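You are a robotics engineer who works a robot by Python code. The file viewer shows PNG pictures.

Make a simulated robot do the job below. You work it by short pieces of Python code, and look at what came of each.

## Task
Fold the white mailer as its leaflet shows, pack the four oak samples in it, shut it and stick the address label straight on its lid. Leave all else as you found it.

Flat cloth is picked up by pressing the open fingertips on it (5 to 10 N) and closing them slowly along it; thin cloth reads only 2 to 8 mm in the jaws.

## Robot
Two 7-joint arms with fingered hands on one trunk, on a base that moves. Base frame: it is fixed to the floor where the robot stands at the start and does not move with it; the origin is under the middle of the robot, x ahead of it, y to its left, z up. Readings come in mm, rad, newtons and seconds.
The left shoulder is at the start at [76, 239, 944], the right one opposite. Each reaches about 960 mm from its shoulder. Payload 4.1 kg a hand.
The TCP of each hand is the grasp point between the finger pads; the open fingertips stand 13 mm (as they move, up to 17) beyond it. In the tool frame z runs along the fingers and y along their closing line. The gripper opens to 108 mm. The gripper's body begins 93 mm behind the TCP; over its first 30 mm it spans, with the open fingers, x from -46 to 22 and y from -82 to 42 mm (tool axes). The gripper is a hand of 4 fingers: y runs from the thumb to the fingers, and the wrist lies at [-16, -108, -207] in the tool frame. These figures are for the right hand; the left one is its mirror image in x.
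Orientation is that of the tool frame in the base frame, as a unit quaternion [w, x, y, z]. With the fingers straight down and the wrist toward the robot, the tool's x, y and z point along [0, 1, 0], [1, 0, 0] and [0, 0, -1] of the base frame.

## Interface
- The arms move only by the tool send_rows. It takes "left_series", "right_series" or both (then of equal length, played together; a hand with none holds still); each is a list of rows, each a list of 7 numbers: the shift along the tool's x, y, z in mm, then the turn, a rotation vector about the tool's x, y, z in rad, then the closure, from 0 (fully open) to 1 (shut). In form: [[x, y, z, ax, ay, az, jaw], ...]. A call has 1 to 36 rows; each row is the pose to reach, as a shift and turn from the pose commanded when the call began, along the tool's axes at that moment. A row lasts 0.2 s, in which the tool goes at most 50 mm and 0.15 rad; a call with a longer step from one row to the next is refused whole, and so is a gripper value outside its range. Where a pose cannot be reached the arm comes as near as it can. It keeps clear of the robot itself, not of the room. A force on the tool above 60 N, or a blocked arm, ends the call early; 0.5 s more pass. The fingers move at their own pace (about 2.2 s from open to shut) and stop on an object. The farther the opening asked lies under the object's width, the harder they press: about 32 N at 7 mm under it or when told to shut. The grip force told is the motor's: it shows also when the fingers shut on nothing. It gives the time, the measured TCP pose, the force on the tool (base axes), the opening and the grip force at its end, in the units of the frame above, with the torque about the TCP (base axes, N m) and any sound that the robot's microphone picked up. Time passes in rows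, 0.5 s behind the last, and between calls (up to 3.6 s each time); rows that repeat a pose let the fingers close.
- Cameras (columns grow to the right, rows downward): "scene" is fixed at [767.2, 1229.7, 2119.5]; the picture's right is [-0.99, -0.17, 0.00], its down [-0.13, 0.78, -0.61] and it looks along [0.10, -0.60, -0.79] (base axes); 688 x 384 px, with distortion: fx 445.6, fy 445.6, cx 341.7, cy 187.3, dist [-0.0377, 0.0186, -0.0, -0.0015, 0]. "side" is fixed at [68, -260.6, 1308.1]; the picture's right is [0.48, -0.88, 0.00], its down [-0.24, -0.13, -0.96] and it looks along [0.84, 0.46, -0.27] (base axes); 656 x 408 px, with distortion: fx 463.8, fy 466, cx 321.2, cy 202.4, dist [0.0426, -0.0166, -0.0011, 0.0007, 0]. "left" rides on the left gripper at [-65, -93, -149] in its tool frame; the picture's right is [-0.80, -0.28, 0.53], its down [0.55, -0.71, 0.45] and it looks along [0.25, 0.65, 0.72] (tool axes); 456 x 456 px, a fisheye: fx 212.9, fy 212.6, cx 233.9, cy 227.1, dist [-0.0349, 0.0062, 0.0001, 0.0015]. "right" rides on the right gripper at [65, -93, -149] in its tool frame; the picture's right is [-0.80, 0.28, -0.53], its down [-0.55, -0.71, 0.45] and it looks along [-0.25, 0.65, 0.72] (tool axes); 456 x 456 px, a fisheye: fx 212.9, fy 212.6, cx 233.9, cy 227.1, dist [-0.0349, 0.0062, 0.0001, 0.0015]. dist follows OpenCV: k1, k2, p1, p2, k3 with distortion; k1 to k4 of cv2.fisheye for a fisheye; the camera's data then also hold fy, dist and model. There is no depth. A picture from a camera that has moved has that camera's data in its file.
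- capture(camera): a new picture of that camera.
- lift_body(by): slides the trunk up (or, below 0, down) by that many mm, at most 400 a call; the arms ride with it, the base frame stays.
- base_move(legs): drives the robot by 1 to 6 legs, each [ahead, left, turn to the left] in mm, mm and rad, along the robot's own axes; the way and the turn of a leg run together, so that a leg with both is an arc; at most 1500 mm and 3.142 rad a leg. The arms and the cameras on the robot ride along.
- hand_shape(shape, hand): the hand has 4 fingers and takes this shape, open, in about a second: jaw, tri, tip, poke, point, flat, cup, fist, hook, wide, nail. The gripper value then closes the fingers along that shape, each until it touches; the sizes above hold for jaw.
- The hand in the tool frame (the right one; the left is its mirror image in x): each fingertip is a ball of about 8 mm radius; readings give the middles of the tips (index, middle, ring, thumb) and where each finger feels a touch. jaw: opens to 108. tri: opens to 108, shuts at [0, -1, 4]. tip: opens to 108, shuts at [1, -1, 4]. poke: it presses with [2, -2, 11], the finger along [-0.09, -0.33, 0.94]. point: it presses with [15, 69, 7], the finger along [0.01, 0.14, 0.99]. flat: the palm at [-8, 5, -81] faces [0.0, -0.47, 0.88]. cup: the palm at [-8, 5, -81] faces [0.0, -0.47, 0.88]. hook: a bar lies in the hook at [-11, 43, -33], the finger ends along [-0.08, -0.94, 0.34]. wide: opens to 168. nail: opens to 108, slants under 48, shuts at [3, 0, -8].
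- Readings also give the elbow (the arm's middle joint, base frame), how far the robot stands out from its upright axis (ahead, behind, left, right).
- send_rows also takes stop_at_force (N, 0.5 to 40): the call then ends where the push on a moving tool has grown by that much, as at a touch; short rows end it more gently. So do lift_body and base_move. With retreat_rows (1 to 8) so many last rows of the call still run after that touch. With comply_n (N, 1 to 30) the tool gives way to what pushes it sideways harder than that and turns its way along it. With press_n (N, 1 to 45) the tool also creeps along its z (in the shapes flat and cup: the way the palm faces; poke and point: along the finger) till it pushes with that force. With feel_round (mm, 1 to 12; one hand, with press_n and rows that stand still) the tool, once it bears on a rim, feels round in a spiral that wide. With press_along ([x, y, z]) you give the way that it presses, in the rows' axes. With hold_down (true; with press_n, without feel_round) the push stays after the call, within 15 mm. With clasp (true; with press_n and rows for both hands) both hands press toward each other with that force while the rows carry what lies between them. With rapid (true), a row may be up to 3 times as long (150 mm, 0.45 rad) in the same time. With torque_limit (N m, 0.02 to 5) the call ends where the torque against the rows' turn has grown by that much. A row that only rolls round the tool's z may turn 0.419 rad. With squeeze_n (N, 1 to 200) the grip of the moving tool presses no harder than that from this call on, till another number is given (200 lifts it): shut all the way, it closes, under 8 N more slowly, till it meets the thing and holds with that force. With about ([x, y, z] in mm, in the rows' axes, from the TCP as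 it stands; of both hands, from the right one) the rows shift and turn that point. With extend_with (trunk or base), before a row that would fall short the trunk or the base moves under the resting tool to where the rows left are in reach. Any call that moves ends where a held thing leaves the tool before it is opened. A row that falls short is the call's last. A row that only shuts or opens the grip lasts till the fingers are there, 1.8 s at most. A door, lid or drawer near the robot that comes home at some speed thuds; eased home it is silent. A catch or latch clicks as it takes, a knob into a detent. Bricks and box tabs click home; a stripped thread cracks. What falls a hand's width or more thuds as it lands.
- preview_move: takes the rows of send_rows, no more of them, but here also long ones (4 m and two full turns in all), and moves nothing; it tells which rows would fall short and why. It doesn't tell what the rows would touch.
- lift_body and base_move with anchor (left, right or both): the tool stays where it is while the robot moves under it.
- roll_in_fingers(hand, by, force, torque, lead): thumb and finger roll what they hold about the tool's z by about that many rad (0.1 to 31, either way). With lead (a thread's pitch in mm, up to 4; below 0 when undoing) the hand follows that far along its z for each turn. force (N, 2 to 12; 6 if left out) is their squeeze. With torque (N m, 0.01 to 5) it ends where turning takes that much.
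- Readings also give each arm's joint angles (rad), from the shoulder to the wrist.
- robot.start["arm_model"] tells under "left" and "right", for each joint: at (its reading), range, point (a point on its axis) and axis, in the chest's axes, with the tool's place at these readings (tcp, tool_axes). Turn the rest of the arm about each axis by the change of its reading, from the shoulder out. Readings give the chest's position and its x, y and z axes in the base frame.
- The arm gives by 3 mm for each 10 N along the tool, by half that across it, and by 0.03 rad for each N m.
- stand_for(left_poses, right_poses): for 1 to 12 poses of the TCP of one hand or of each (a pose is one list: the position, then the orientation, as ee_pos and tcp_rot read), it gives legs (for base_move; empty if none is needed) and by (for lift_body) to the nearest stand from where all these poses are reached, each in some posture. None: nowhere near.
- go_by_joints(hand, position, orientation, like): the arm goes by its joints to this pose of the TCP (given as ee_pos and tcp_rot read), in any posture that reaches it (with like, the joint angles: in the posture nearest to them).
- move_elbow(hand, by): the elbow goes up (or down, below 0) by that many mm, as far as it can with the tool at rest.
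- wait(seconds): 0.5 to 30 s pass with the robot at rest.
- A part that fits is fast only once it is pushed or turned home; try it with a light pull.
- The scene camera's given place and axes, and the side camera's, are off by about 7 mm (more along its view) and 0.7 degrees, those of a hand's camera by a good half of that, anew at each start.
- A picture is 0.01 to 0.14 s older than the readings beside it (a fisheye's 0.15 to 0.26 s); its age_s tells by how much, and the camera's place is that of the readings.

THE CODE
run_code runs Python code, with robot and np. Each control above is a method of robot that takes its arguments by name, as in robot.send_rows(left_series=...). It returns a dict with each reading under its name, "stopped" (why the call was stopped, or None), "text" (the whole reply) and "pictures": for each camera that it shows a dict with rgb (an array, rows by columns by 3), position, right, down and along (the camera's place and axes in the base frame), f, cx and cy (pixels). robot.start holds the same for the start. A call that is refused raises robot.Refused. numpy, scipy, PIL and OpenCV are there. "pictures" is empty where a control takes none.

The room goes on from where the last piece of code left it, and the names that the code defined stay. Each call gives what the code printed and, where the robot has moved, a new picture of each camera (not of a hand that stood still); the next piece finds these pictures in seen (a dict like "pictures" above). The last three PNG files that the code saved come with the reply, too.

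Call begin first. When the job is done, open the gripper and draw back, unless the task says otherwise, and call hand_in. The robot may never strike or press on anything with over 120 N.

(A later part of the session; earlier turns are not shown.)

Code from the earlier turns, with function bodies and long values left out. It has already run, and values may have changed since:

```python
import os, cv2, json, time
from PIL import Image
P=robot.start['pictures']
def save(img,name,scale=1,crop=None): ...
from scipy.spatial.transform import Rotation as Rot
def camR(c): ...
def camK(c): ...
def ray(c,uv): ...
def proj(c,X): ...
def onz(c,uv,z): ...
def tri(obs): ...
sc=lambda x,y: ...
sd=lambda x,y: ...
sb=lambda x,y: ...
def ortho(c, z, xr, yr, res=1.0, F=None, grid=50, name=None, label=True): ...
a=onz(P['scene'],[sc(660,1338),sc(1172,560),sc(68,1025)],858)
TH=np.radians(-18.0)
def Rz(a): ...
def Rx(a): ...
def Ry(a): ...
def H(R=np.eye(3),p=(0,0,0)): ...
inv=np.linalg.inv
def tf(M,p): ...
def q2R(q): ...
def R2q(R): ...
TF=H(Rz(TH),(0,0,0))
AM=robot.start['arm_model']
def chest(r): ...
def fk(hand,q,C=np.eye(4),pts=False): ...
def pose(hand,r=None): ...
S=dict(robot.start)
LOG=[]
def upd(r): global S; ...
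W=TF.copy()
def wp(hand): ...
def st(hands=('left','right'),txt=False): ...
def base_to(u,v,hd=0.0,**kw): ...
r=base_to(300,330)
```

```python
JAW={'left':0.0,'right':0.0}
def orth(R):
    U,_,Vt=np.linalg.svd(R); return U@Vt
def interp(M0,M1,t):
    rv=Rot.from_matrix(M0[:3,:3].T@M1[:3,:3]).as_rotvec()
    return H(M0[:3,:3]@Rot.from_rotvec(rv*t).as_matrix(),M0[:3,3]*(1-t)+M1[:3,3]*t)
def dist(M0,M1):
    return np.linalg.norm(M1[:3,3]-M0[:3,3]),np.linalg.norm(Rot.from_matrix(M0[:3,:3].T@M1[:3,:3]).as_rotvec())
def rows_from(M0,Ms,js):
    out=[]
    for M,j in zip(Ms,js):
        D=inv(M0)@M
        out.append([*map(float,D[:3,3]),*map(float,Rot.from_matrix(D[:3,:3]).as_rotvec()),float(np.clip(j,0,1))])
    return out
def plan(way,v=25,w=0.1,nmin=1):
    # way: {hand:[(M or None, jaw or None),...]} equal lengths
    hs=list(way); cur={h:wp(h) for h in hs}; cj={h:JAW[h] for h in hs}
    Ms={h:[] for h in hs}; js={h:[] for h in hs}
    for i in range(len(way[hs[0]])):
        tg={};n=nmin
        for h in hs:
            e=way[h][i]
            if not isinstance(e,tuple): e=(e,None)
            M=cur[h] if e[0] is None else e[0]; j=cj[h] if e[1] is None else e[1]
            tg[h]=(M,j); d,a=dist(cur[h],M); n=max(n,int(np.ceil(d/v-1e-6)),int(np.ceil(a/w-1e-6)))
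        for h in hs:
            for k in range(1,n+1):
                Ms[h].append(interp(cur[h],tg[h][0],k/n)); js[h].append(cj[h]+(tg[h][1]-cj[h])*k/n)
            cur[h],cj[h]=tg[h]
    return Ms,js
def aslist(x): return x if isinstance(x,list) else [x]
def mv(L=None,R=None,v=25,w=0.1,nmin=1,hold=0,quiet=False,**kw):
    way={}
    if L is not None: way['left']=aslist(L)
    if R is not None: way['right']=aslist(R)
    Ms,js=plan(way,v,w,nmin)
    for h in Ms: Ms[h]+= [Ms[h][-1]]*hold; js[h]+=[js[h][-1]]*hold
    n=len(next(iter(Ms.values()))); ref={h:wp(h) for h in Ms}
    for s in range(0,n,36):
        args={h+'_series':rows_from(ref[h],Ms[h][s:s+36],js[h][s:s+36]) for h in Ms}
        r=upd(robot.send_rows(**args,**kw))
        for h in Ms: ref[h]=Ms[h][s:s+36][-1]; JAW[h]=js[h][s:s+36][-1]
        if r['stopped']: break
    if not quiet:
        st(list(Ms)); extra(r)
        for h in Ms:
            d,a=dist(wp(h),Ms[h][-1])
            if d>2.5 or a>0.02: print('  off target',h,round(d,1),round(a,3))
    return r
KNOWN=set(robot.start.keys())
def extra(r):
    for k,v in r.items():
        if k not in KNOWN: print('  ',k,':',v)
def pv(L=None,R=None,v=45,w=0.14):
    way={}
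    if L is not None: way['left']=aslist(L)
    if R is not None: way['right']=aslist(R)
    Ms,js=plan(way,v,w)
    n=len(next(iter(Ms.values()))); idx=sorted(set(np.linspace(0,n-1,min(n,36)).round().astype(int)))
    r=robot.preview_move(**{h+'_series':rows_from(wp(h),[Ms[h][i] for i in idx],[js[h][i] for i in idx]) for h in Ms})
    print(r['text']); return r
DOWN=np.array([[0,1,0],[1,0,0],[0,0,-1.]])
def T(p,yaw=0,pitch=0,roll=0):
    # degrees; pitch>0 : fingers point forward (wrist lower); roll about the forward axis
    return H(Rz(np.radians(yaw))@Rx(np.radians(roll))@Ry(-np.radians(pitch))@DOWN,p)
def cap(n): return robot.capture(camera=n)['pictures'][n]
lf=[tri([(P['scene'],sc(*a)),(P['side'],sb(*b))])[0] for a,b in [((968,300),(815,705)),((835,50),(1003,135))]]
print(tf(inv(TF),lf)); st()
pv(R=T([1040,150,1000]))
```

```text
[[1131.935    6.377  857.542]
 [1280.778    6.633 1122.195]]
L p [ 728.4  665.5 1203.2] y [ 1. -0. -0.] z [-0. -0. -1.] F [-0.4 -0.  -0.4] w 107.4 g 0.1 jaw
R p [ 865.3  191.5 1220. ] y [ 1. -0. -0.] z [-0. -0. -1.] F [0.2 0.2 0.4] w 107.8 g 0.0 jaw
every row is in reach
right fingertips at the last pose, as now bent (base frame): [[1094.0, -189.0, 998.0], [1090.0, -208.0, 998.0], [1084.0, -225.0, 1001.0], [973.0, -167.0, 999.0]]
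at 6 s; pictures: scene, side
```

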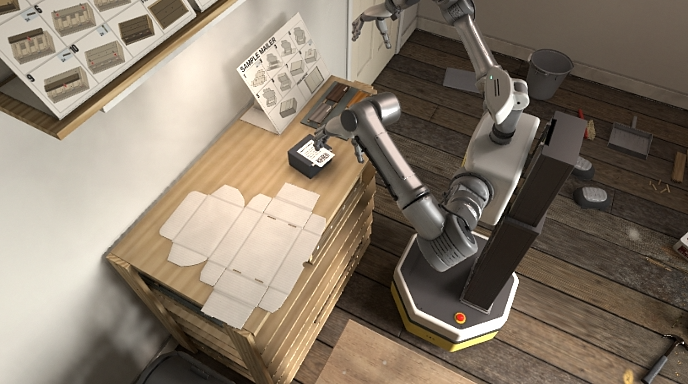

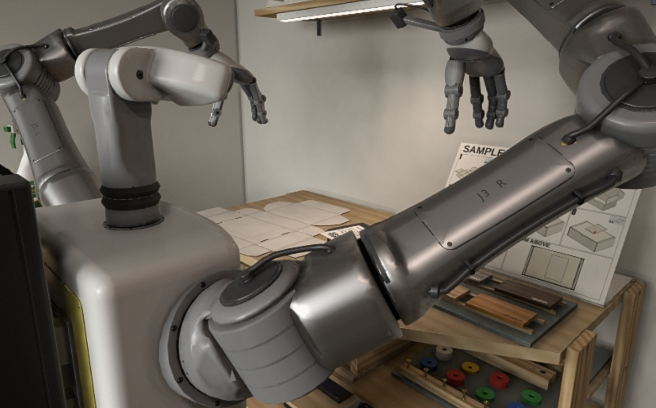

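```python
def rect(c,o,ex,ey,w,h,res,name=None):
    # o top-left corner in W; ex,ey unit directions
    X,Y=np.meshgrid(np.arange(0,w,res),np.arange(0,h,res))
    Pn=np.array(o)+X.ravel()[:,None]*np.array(ex)+Y.ravel()[:,None]*np.array(ey)
    uv=proj(c,tf(W,Pn)).astype(np.float32)
    im=cv2.remap(np.ascontiguousarray(c['rgb']),uv[:,0].reshape(X.shape),uv[:,1].reshape(X.shape),cv2.INTER_CUBIC)
    if name: Image.fromarray(im).save(name)
    return im
PICS={}
mv(R=T([1070,230,990],yaw=-25,pitch=10),v=40)
c=PICS['leaf1']=cap('right')
rect(c,[1284,440,1128],[0,-1,0],[-0.491,0,-0.871],440,315,0.3,'a.png')
mv(R=T([1070,20,990],yaw=-25,pitch=10),v=40)
c=PICS['leaf2']=cap('right')
rect(c,[1284,440,1128],[0,-1,0],[-0.491,0,-0.871],440,315,0.3,'b.png')
```

```text
R p [1069.6  227.1  990.9] y [ 0.89 -0.41  0.18] z [ 0.16 -0.07 -0.98] F [ 0.6 -0.3 -0.2] w 107.8 g 0.1 jaw
   right joints allow a turn about the tool's z of : [1.222, -0.873]
  off target right 3.0 0.006
R p [1070.4   22.7  989.1] y [ 0.89 -0.42  0.17] z [ 0.16 -0.07 -0.98] F [ 0.2 -0.  -0.2] w 107.8 g 0.1 jaw
   right joints allow a turn about the tool's z of : [1.745, -0.698]
  off target right 2.8 0.003
at 10 s; pictures: scene, right, side, a.png, b.png
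```

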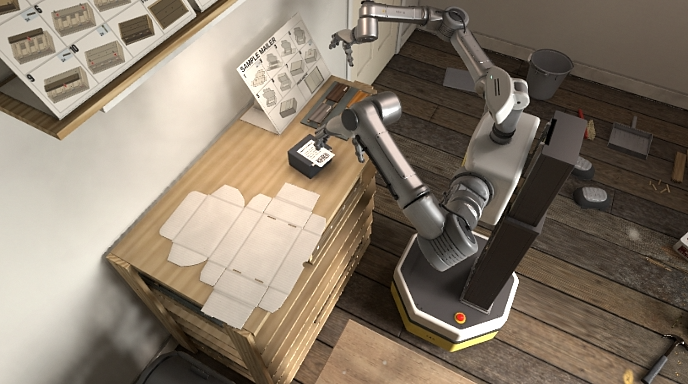

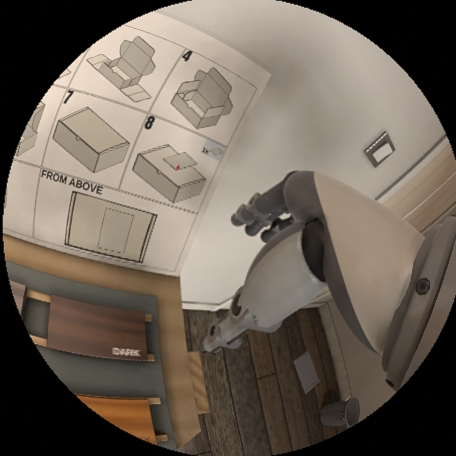

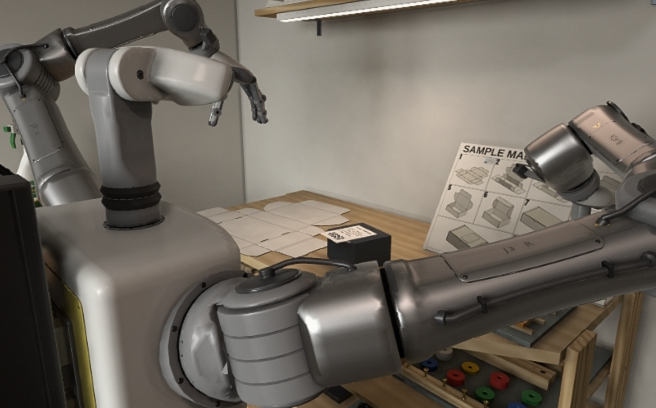

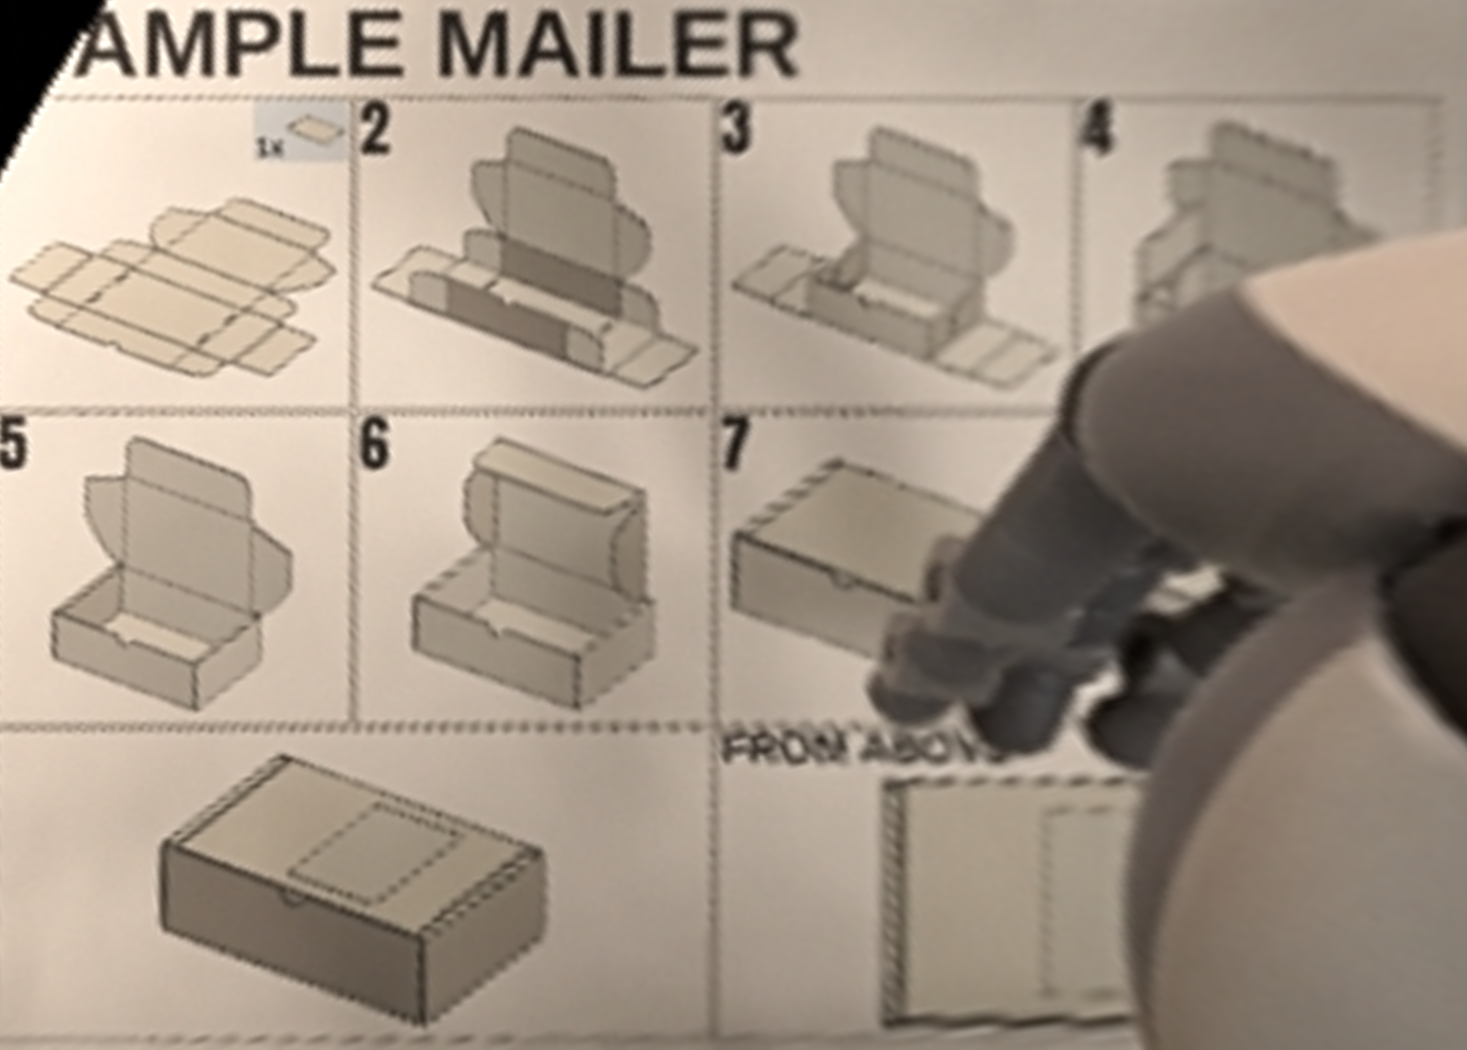

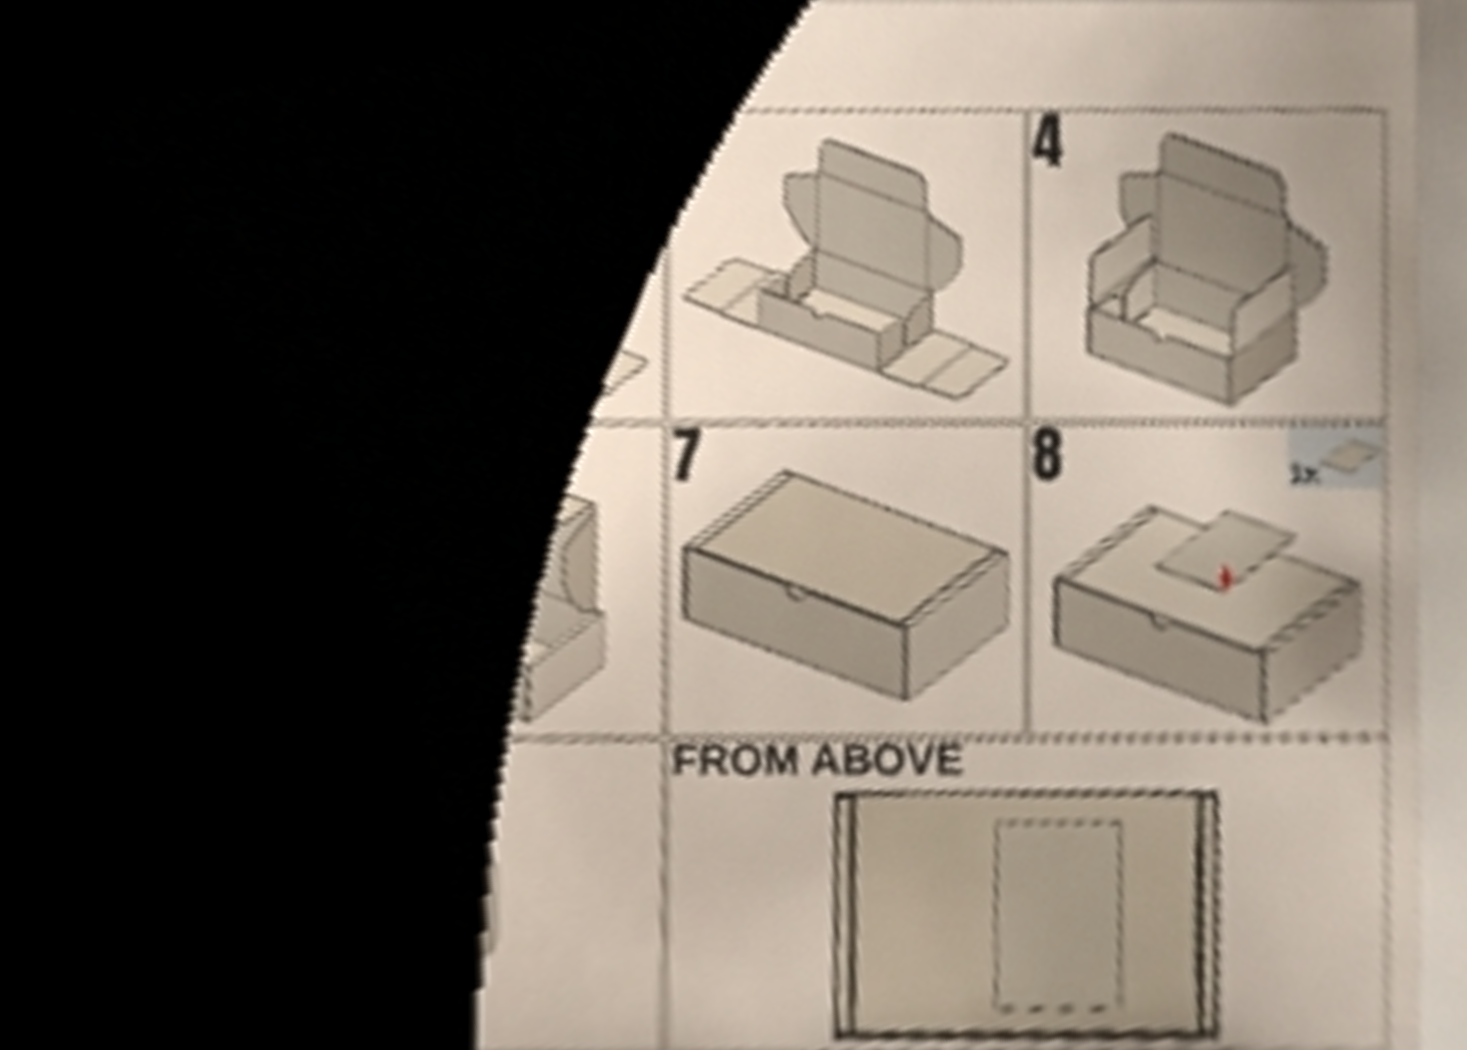

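```python
KNOWN|={"right joints allow a turn about the tool's z of ","left joints allow a turn about the tool's z of "}
def orthoW(c,z,xr,yr,res=0.5,name=None,grid=20): return ortho(c,z,xr,yr,res,F=W,grid=grid,name=name)
mv(R=T([1000,40,1020],yaw=-10,pitch=-10),v=40)
c=PICS['samp1']=cap('right')
orthoW(c,882,(860,1140),(0,360),0.3,'a.png')
mv(R=T([960,280,1060],yaw=-10,pitch=-10),v=40)
c=PICS['lab1']=cap('right')
orthoW(c,929,(860,1140),(280,600),0.3,'b.png')
```

```text
R p [ 998.2   40.2 1020.9] y [ 0.97 -0.17 -0.17] z [-0.17  0.03 -0.98] F [ 0.1 -0.1  0. ] w 107.8 g 0.0 jaw
   right joints allow a turn about the tool's z of : [1.745, -0.349]
R p [ 960.4  275.5 1060.7] y [ 0.97 -0.17 -0.17] z [-0.17  0.03 -0.98] F [ 0.3 -0.3  0.2] w 107.8 g 0.0 jaw
   right joints allow a turn about the tool's z of : [1.396, -0.873]
  off target right 4.6 0.002
at 14 s; pictures: scene, right, side, a.png, b.png
```

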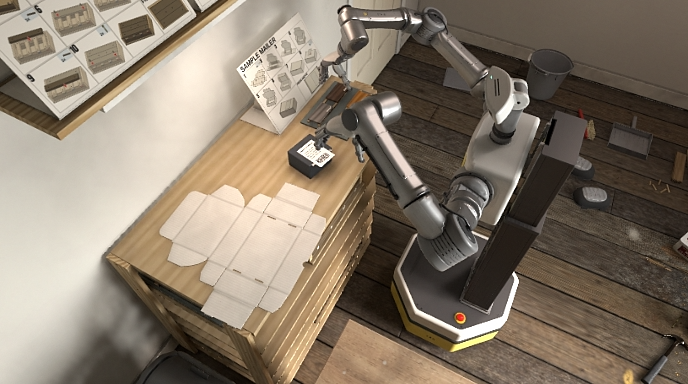

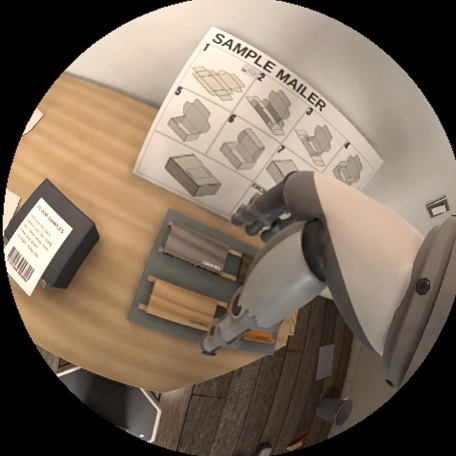

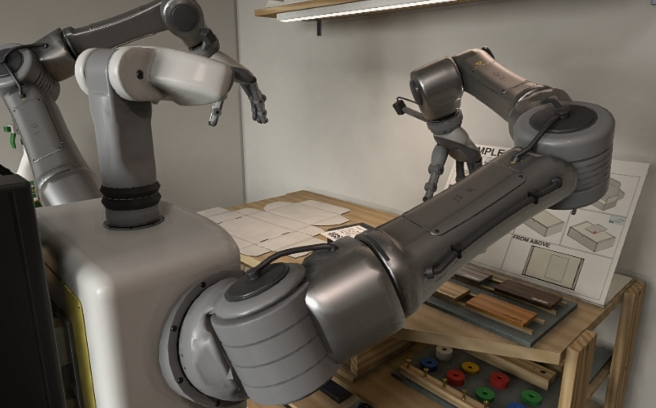

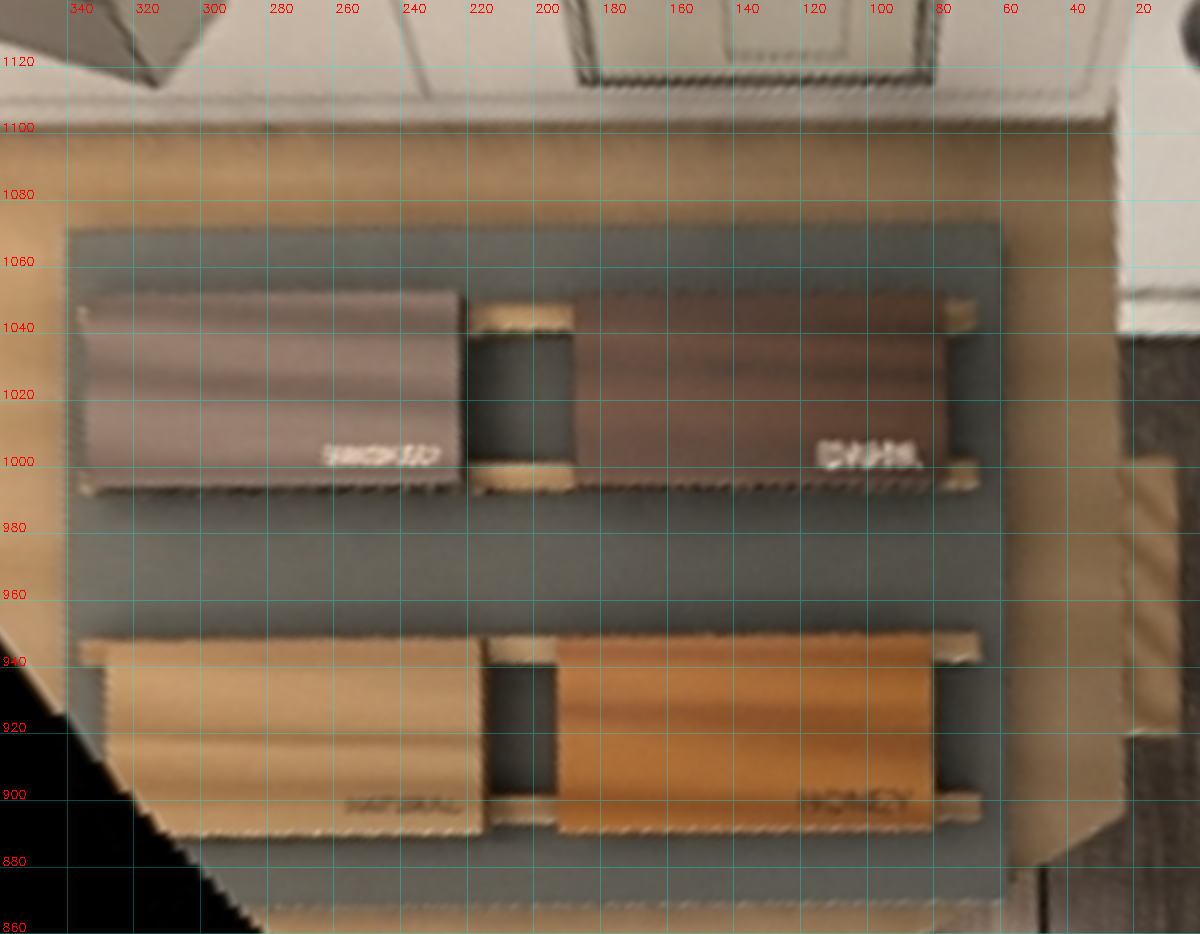

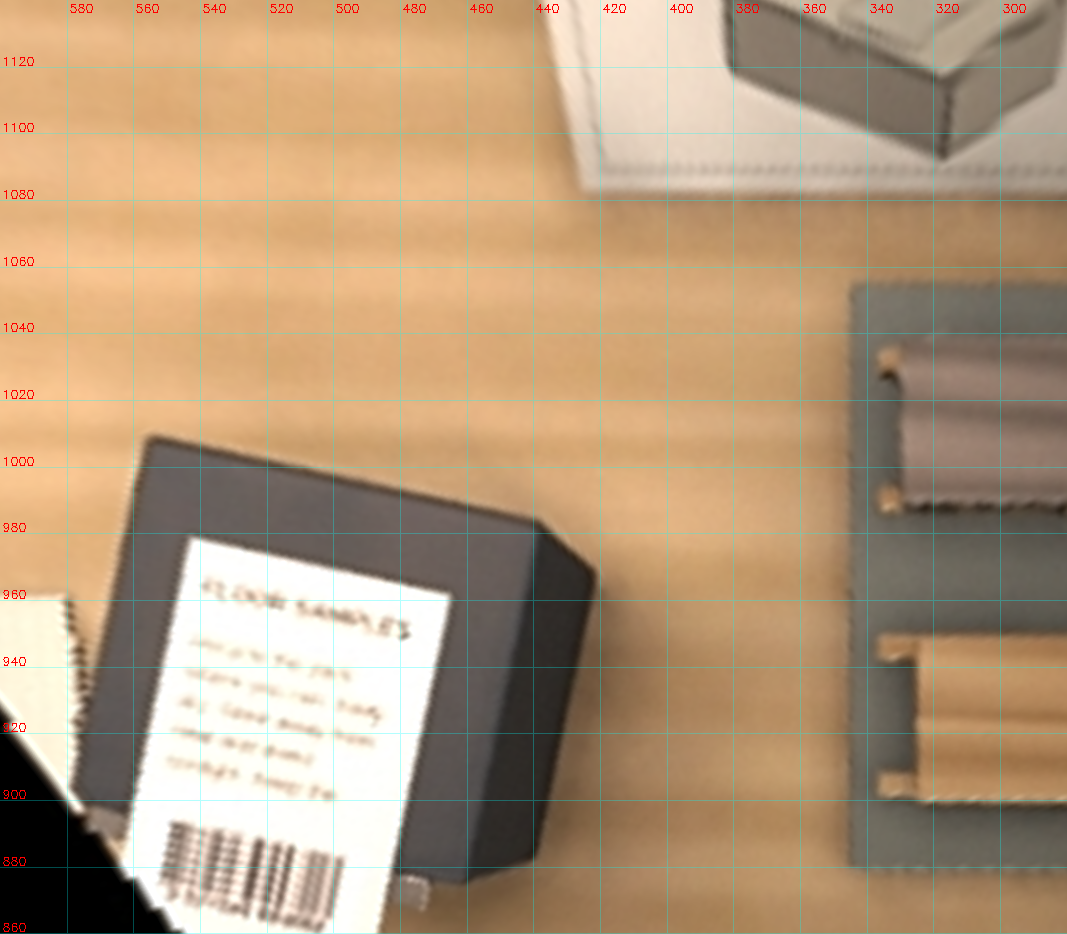

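```python
mv(R=T([850,200,1200],yaw=0),v=40)
pv(L=T([800,520,1200]),R=T([850,270,1200],yaw=30,pitch=25))
def persp(c,target,up=(0,0,1),fov=50,n=600,name=None):
    # virtual pinhole view from camera c toward target (W frame)
    t=tf(W,target)-c['position']; t/=np.linalg.norm(t); upb=W[:3,:3]@np.array(up,float)
    rt=np.cross(t,upb); rt/=np.linalg.norm(rt); dn=np.cross(t,rt)
    f=n/2/np.tan(np.radians(fov/2)); X,Y=np.meshgrid((np.arange(n)-n/2)/f,(np.arange(n)-n/2)/f)
    D=t+X.ravel()[:,None]*rt+Y.ravel()[:,None]*dn
    uv=proj(c,c['position']+100*D).astype(np.float32)
    im=cv2.remap(np.ascontiguousarray(c['rgb']),uv[:,0].reshape(n,n),uv[:,1].reshape(n,n),cv2.INTER_CUBIC)
    v=dict(position=c['position'],right=rt,down=dn,along=t,f=f,fy=f,cx=n/2,cy=n/2,dist=np.zeros(5),model='radial',rgb=im)
    if name: Image.fromarray(im).save(name)
    return v
```

```text
R p [ 850.   201.9 1200.3] y [ 1.    0.01 -0.  ] z [-0.  0. -1.] F [ 0.3  0.5 -0.9] w 107.8 g 0.1 jaw
   right joints allow a turn about the tool's z of : [1.92, -0.698]
every row is in reach
left fingertips at the last pose, as now bent (base frame): [[975.0, 219.0, 1196.0], [982.0, 237.0, 1196.0], [988.0, 254.0, 1200.0], [864.0, 272.0, 1198.0]]
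right fingertips at the last pose, as now bent (base frame): [[946.0, 16.0, 1222.0], [951.0, -3.0, 1222.0], [953.0, -21.0, 1226.0], [840.0, -23.0, 1172.0]]
at 16 s; pictures: scene, right, side
```

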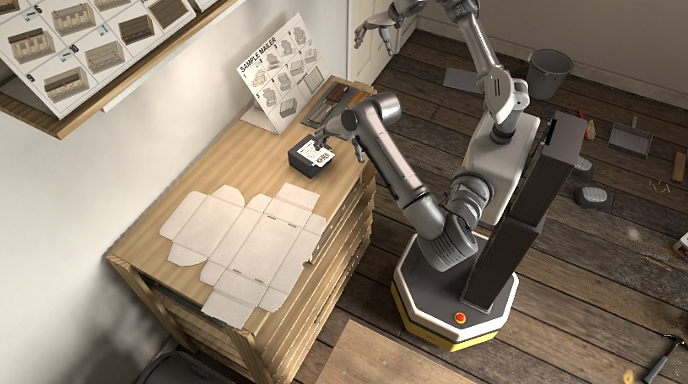

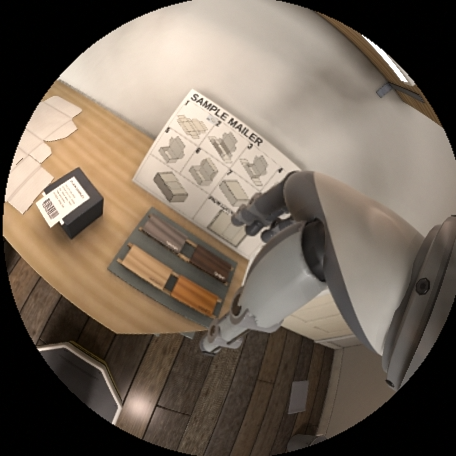

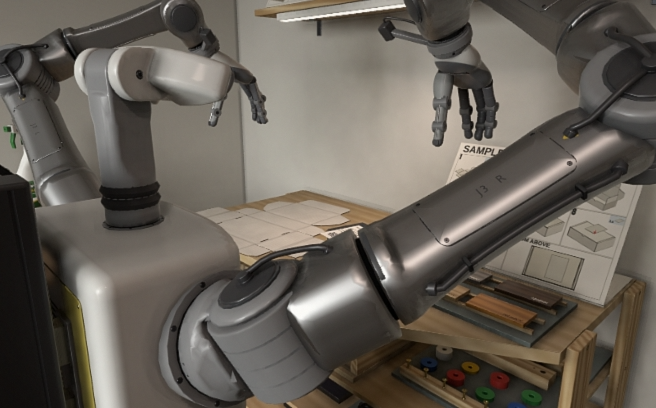

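```python
CAMT={}
for h in('left','right'):
    c=robot.start['pictures'][h]; CAMT[h]=inv(pose(h,robot.start))@H(camR(c),c['position'])
def vcam(h,M):
    c=dict(robot.start['pictures'][h]); C=W@M@CAMT[h]
    c.update(position=C[:3,3],right=C[:3,0],down=C[:3,1],along=C[:3,2]); return c
MR=T([860,230,1170],yaw=20,pitch=35); ML=T([930,520,1180],yaw=-20)
c=vcam('right',MR); print(tf(inv(W),c['position']), proj(c,tf(W@ML,[[0,0,0],[0,100,-30],[0,-70,0],[0,-60,-160]])))
pv(L=ML,R=MR)
```

```text
[ 686.581  237.211 1239.839] [[108.699 130.681]
 [159.04  136.986]
 [ 74.592 115.927]
 [141.537  33.099]]
left hand would fall short: row 6 (row 6: joint 2 at its end (1 is at the shoulder); short by 24.0 mm and 0.035 rad; another posture of the arm reaches the last pose; with extend_with the robot looks for a place from which the rows are in reach)
left fingertips at the last pose, as now bent (base frame): [[1086.0, 162.0, 1176.0], [1099.0, 177.0, 1176.0], [1110.0, 191.0, 1180.0], [1000.0, 250.0, 1178.0]]
right fingertips at the last pose, as now bent (base frame): [[941.0, -35.0, 1201.0], [942.0, -54.0, 1202.0], [941.0, -72.0, 1205.0], [840.0, -55.0, 1133.0]]
at 16 s; pictures: scene, side
```

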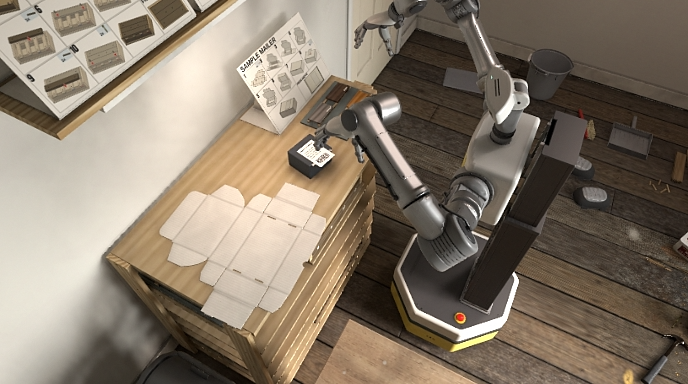

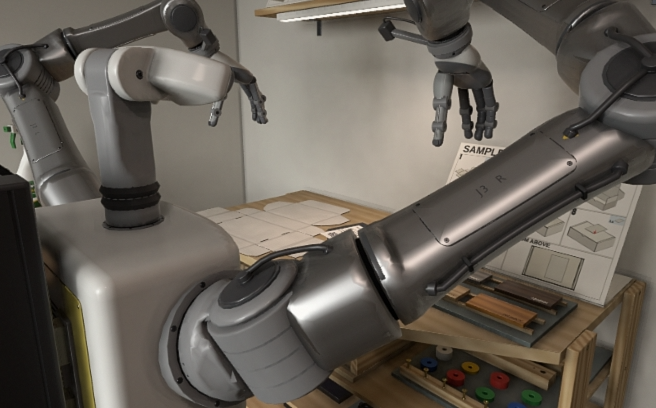

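```python
from scipy.optimize import least_squares
def ik(h,M,C=None,q0=None,wreg=3.0):
    C=chest(S) if C is None else C; Mb=W@M
    rg=np.array(AM[h]['range']); mid=rg.mean(1); half=(rg[:,1]-rg[:,0])/2
    q0=np.array(S[h+'_joint angles'] if q0 is None else q0,float); q=np.clip(q0,rg[:,0]+.02,rg[:,1]-.02)
    for it in range(80):
        F,ps,axs=fk(h,q,C,True)
        e=np.r_[Mb[:3,3]-F[:3,3],200*Rot.from_matrix(Mb[:3,:3]@F[:3,:3].T).as_rotvec()]
        J=np.vstack([np.cross(axs,F[:3,3]-ps).T,200*axs.T])
        Jp=J.T@inv(J@J.T+100*np.eye(6)); x=(q-mid)/half
        dq=Jp@e+(np.eye(7)-np.linalg.pinv(J)@J)@(-0.3*x**5*(it<65))
        dq*=min(1,0.3/max(np.abs(dq).max(),1e-9)); q=np.clip(q+dq,rg[:,0]+.02,rg[:,1]-.02)
        if it>10 and np.abs(dq).max()<1e-3: break
    F,ps,axs=fk(h,q,C,True)
    err=np.linalg.norm(np.r_[Mb[:3,3]-F[:3,3],200*Rot.from_matrix(Mb[:3,:3]@F[:3,:3].T).as_rotvec()])
    return q,err,np.min(half-np.abs(q-mid)),tf(inv(W),ps)
def postures(h,M,C=None,n=25):
    rg=np.array(AM[h]['range']); out=[]; rs=np.random.RandomState(0)
    for i in range(n):
        q,e,m,ps=ik(h,M,C,rs.uniform(rg[:,0],rg[:,1]))
        if e<3 and not any(np.abs(q-o[0]).max()<0.5 for o in out): out.append((q,e,m,ps))
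    for q,e,m,ps in sorted(out,key=lambda o:-o[2]): print(h,q.round(2),'margin',round(m,2),'elbow',ps[3].round(0))
    return out
r=upd(robot.lift_body(by=200,anchor='both')); st(); print(S['left_joint angles'],S['right_joint angles'],S['chest position'])
Cw=H(Rz(TH),tf(TF,[450,670,1250]))
for h,M in [('left',T([900,950,900],yaw=-30)),('left',T([900,950,900],yaw=-90)),('right',T([900,750,900],yaw=30)),('right',T([900,750,900],yaw=90))]:
    postures(h,M,Cw); print()
```

```text
L p [ 727.   665.5 1201.9] y [ 1. -0. -0.] z [-0. -0. -1.] F [-0.2  1.2 -0.4] w 107.4 g 0.0 jaw
R p [ 850.4  200.7 1199.1] y [ 1.    0.01 -0.  ] z [-0.  0. -1.] F [0.  0.5 0.5] w 107.8 g 0.0 jaw
[0.305, 1.794, 0.22, 2.225, -1.522, 1.361, -2.346] [1.702, 1.122, -1.152, 1.995, -1.778, 1.503, -1.885] [389.9, 219.4, 1241.5]
left [ 0.91  1.52 -1.33  2.2  -2.24  0.59 -2.43] margin 0.31 elbow [ 667. 1266. 1274.]
left [ 0.02  0.4   0.31  2.18 -2.34  1.68  2.74] margin 0.26 elbow [ 555. 1065.  902.]
left [ 1.69 -0.27  2.29  2.2  -0.76 -1.69 -2.24] margin 0.13 elbow [ 873.  716. 1237.]
left [ 0.6   1.5  -1.3   2.43  0.35 -0.7   1.08] margin 0.09 elbow [ 631. 1277. 1229.]
left [ 0.03  1.05 -0.43  2.45  0.67 -1.16  0.47] margin 0.06 elbow [ 556. 1234. 1051.]
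left [ 1.63 -0.36  2.55  2.45  2.61  1.78  0.65] margin 0.02 elbow [ 853.  693. 1201.]

left [ 0.9   1.42 -1.42  1.85 -0.96  0.74  1.73] margin 0.66 elbow [ 689. 1258. 1246.]
left [ 0.35  1.22 -0.52  2.2   1.66 -1.14 -0.79] margin 0.31 elbow [ 635. 1255. 1129.]
left [ 0.79  1.44 -1.13  2.21  1.82 -0.78 -0.85] margin 0.3 elbow [ 674. 1263. 1240.]
left [ 1.76 -0.11  2.49  2.2   1.74  1.72 -0.23] margin 0.08 elbow [ 896.  759. 1276.]
left [ 1.64 -0.18  2.26  1.81 -1.28 -1.85 -2.95] margin 0.05 elbow [ 891.  752. 1234.]

right [ 1.57  0.44 -1.68  2.01 -2.42  1.14 -1.49] margin 0.45 elbow [ 922.  414. 1274.]
right [ 0.9   0.42 -1.4   2.21  0.32 -1.56  1.31] margin 0.31 elbow [ 838.  350. 1039.]
right [ 0.34 -0.01 -0.92  2.11 -0.06 -1.74  0.52] margin 0.26 elbow [662. 468. 895.]

right [ 1.58  0.6  -1.99  2.08  0.73 -0.34  0.76] margin 0.43 elbow [ 913.  352. 1289.]
right [ 0.9   0.52 -1.17  2.11  1.02 -1.11  0.05] margin 0.4 elbow [ 839.  311. 1058.]
right [ 1.98  0.32 -2.23  1.77 -2.26 -0.09 -2.14] margin 0.33 elbow [ 896.  494. 1405.]
at 19 s; pictures: scene, side
```

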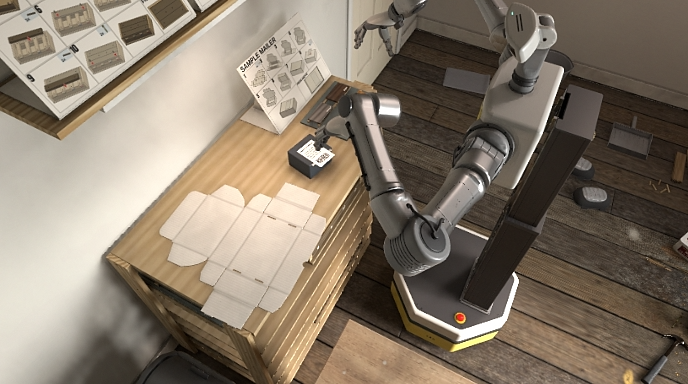

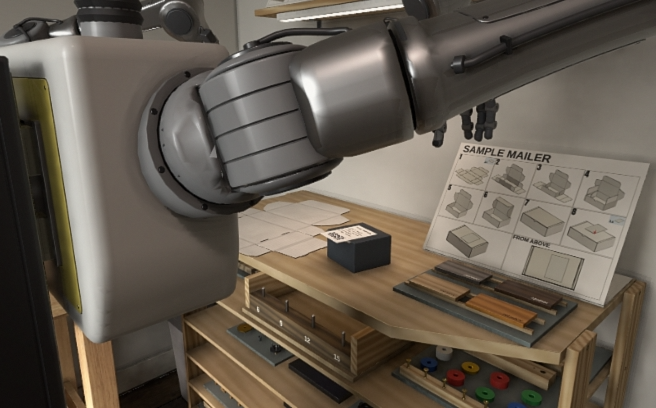

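```python
MR=T([860,230,1140],yaw=15,pitch=35); ML=T([900,540,1150],yaw=-20)
r=pv(L=ML,R=MR)
if 'fall short' not in r['text']:
    mv(L=ML,R=MR,v=30)
    SH={}
    def shape(h,s):
        r=upd(robot.hand_shape(shape=s,hand=h)); JAW[h]=0.0; return r
    def grip(h,j,n=1,**kw):
        r=upd(robot.send_rows(**{h+'_series':[[0,0,0,0,0,0,float(j)]]*n},**kw)); JAW[h]=j; return r
    def prof(c,M,x=0):
        return rect(c,tf(M,[x,-130,-200]),M[:3,1],M[:3,2],280,240,0.7)
    ims=[]
    for s,j in [('jaw',0),('jaw',1),('nail',0.6),('nail',1),('tip',1),('poke',0),('point',0),('flat',0),('wide',0),('hook',0),('cup',0),('flat',0.5)]:
        if S['left_shape']!=s or j<JAW['left']: shape('left',s)
        if j: grip('left',j,squeeze_n=8)
        robot.wait(seconds=0.5)
        c=cap('right'); SH[(s,j)]=(c,wp('left'),S['left_fingertips']); print(s,j,S['left_width'],S['left_fingertips'])
        im=prof(c,wp('left')); cv2.putText(im,f'{s} {j}',(5,20),0,0.6,(255,0,0),2); ims.append(im)
    shape('left','jaw')
    Image.fromarray(np.vstack([np.hstack(ims[i:i+4]) for i in (0,4,8)])).save('a.png')
```

```text
every row is in reach
left fingertips at the last pose, as now bent (base frame): [[1064.0, 190.0, 1149.0], [1076.0, 204.0, 1149.0], [1087.0, 219.0, 1153.0], [977.0, 278.0, 1151.0]]
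right fingertips at the last pose, as now bent (base frame): [[942.0, -40.0, 1173.0], [941.0, -59.0, 1174.0], [938.0, -77.0, 1177.0], [840.0, -51.0, 1105.0]]
L p [ 900.5  539.4 1152.5] y [ 0.94 -0.34 -0.  ] z [-0. -0. -1.] F [-0.3  0.   0.7] w 107.7 g 0.0 jaw
R p [ 860.   231.3 1140.6] y [0.79 0.21 0.57] z [ 0.55  0.15 -0.82] F [-0.5  0.4  0.5] w 107.8 g 0.1 jaw
   left joints allow a turn about the tool's z of : [0.175, -0.524]
   right joints allow a turn about the tool's z of : [6.109, -1.047]
  off target left 2.6 0.004
jaw 0 107.7 [[-9.2, 61.5, 4.5], [9.9, 61.4, 4.2], [27.9, 62.0, -0.3], [7.3, -60.5, 2.1]]
jaw 1 0.1 [[-8.2, 4.4, 5.2], [9.7, 2.6, 3.8], [27.5, 4.8, -0.1], [-1.5, -7.8, 4.0]]
nail 0.6 45.6 [[-0.1, 29.0, -8.1], [8.8, -3.5, -51.3], [27.0, -7.8, -59.4], [1.8, -32.0, -7.1]]
nail 1 0.0 [[-4.6, 6.6, -7.2], [9.3, -4.4, -54.0], [27.4, -8.1, -61.5], [-2.7, -6.3, -9.2]]
tip 1 0.1 [[-1.5, 5.0, 5.2], [9.0, -4.0, -50.5], [26.3, -7.8, -59.2], [-0.4, -9.3, 3.9]]
poke 0 0.1 [[2.4, 37.0, 8.1], [9.6, -3.1, -46.1], [27.1, -7.1, -54.7], [-9.6, 28.9, -12.7]]
point 0 0.1 [[-14.4, 67.7, 2.4], [10.7, -9.4, -54.5], [27.8, -10.8, -63.1], [-11.5, 35.5, -28.5]]
flat 0 103.7 [[-12.8, 101.6, -24.0], [10.8, 106.8, -14.3], [34.8, 100.8, -20.7], [-14.6, 52.2, -27.6]]
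wide 0 157.7 [[-8.9, 90.9, -20.1], [9.4, 93.9, -19.6], [28.1, 94.9, -22.9], [10.2, -84.1, -11.9]]
hook 0 39.9 [[-10.3, 52.2, -11.8], [11.5, 43.4, -10.1], [30.4, 39.1, -14.5], [-11.2, 45.4, -21.8]]
cup 0 57.8 [[-21.0, 105.7, -30.0], [10.4, 116.7, -23.2], [40.8, 108.0, -28.3], [-10.2, 36.7, -15.7]]
flat 0.5 0.0 [[-12.9, 106.3, -27.9], [12.2, 114.9, -21.8], [35.3, 105.8, -25.1], [-13.9, 53.2, -31.0]]
at 57 s; pictures: scene, right, left, side, a.png
```

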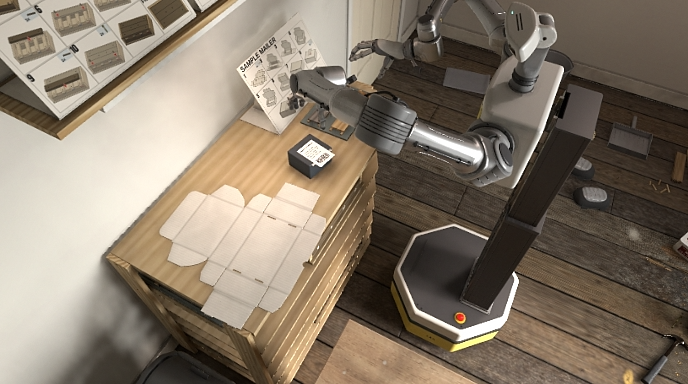

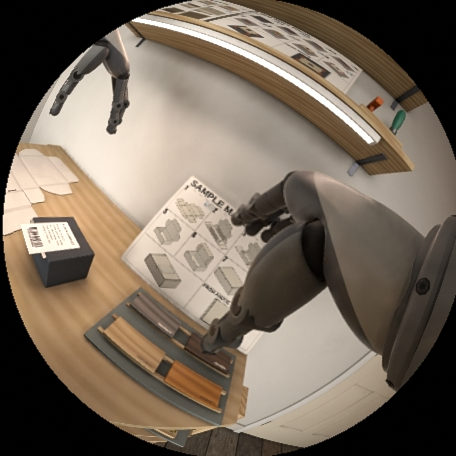

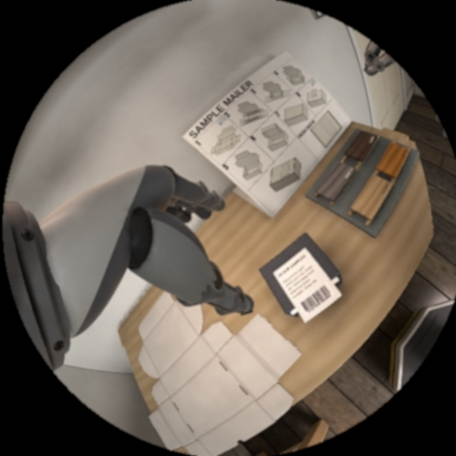

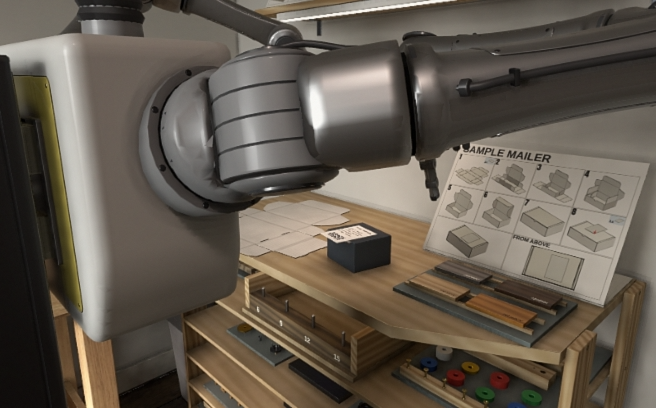

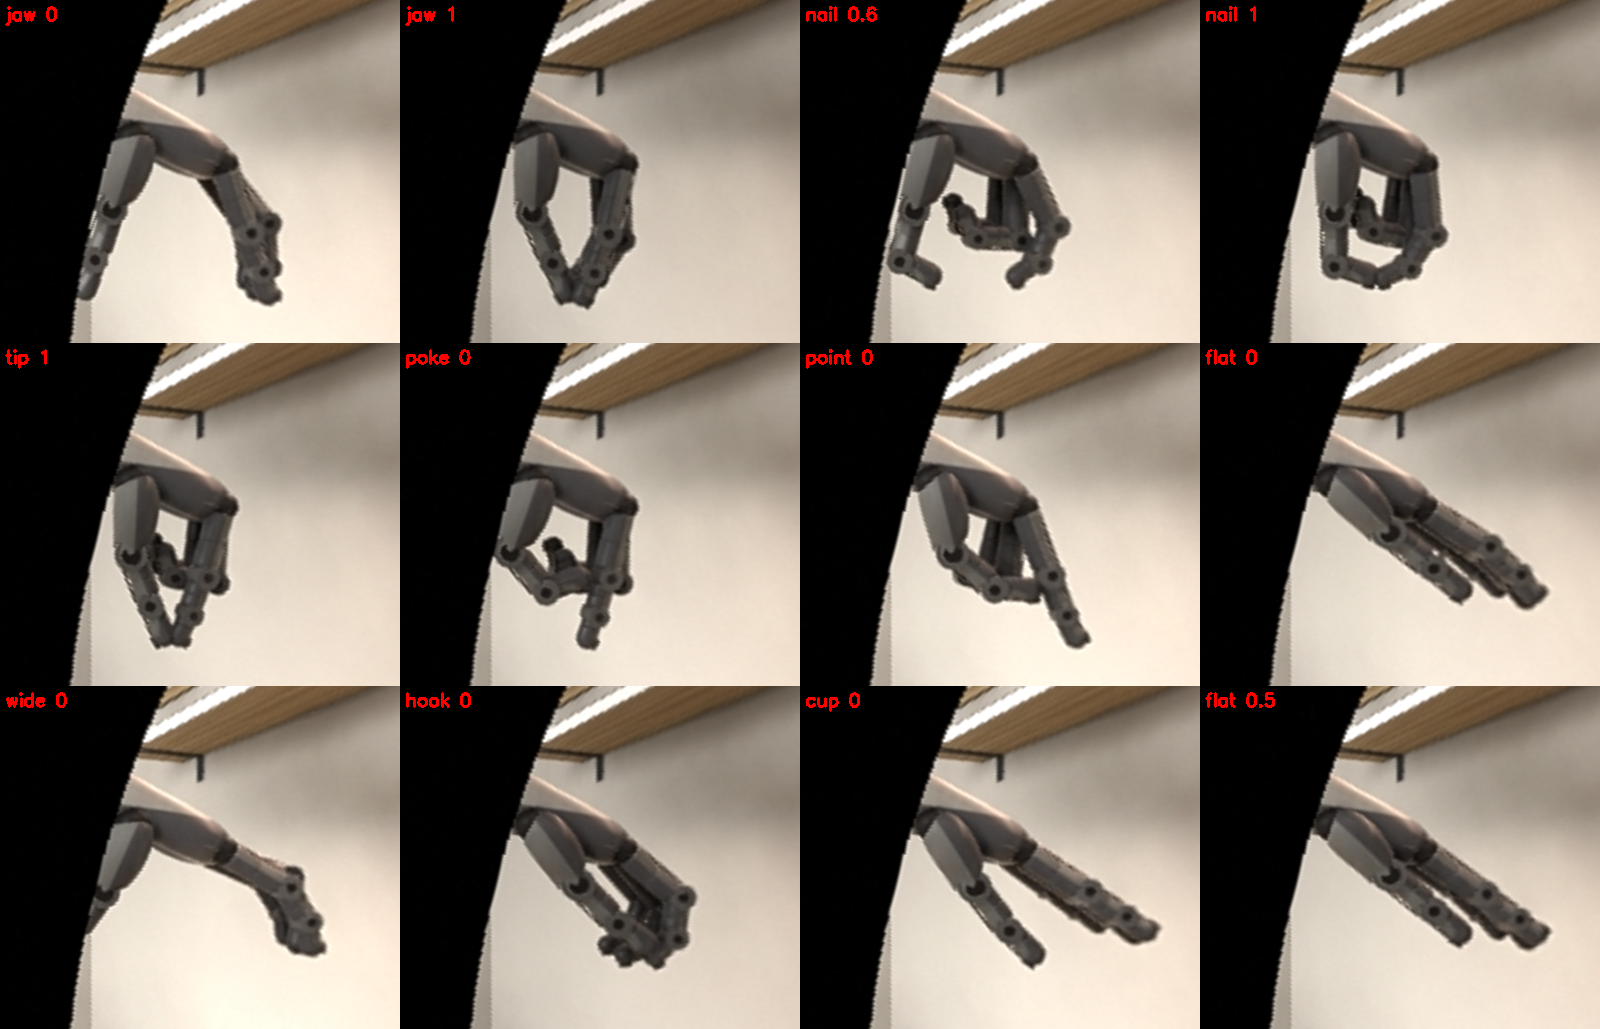

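```python
def jq():
    for h in('left','right'): print(h,np.array(S[h+'_joint angles']).round(2),'elbow',tf(inv(W),S[h+'_elbow']).round(0))
    print('chest',tf(inv(W),S['chest position']).round(0))
jq()
mv(L=T([830,560,1120],yaw=-30),R=T([850,150,1120],yaw=20),v=30); jq()
base_to(380,650); st(); jq()
```

```text
left [-0.84  2.55  0.81  1.75 -1.15  0.56 -2.75] elbow [ 561.  788. 1483.]
right [ 1.48  1.14 -1.2   2.46 -2.66  1.36 -1.58] elbow [ 665. -165. 1326.]
chest [ 304.  327. 1243.]
L p [ 828.5  559.4 1121.6] y [ 0.86 -0.5   0.  ] z [-0. -0. -1.] F [-0.6 -0.7  0.4] w 103.7 g 0.1 jaw
R p [ 848.7  151.  1121. ] y [ 0.94  0.34 -0.  ] z [-0.  0. -1.] F [-0.1  0.3  0.7] w 107.8 g 0.0 jaw
   left joints allow a turn about the tool's z of : [0.0, -1.047]
   right joints allow a turn about the tool's z of : [5.76, -0.349]
left [-0.84  2.36  0.79  1.96 -1.23  0.51 -2.9 ] elbow [ 520.  840. 1456.]
right [ 1.57  1.33 -1.31  2.07 -1.76  1.06 -2.3 ] elbow [ 613. -204. 1364.]
chest [ 304.  327. 1243.]
base uv [377.3 655.5] 0.004 None
L p [ 908.8  886.6 1122. ] y [ 0.87 -0.5   0.  ] z [ 0. -0. -1.] F [-1.4  0.1 -0.9] w 103.7 g 0.1 jaw
R p [ 931.6  477.9 1121.3] y [0.94 0.35 0.  ] z [-0.  0. -1.] F [ 0.5  0.4 -0.8] w 107.8 g 0.0 jaw
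left [-0.84  2.37  0.79  1.96 -1.23  0.51 -2.9 ] elbow [ 597. 1169. 1455.]
right [ 1.57  1.33 -1.31  2.07 -1.77  1.06 -2.3 ] elbow [ 695.  126. 1363.]
chest [ 385.  651. 1244.]
at 62 s; pictures: scene, right, left, side
```

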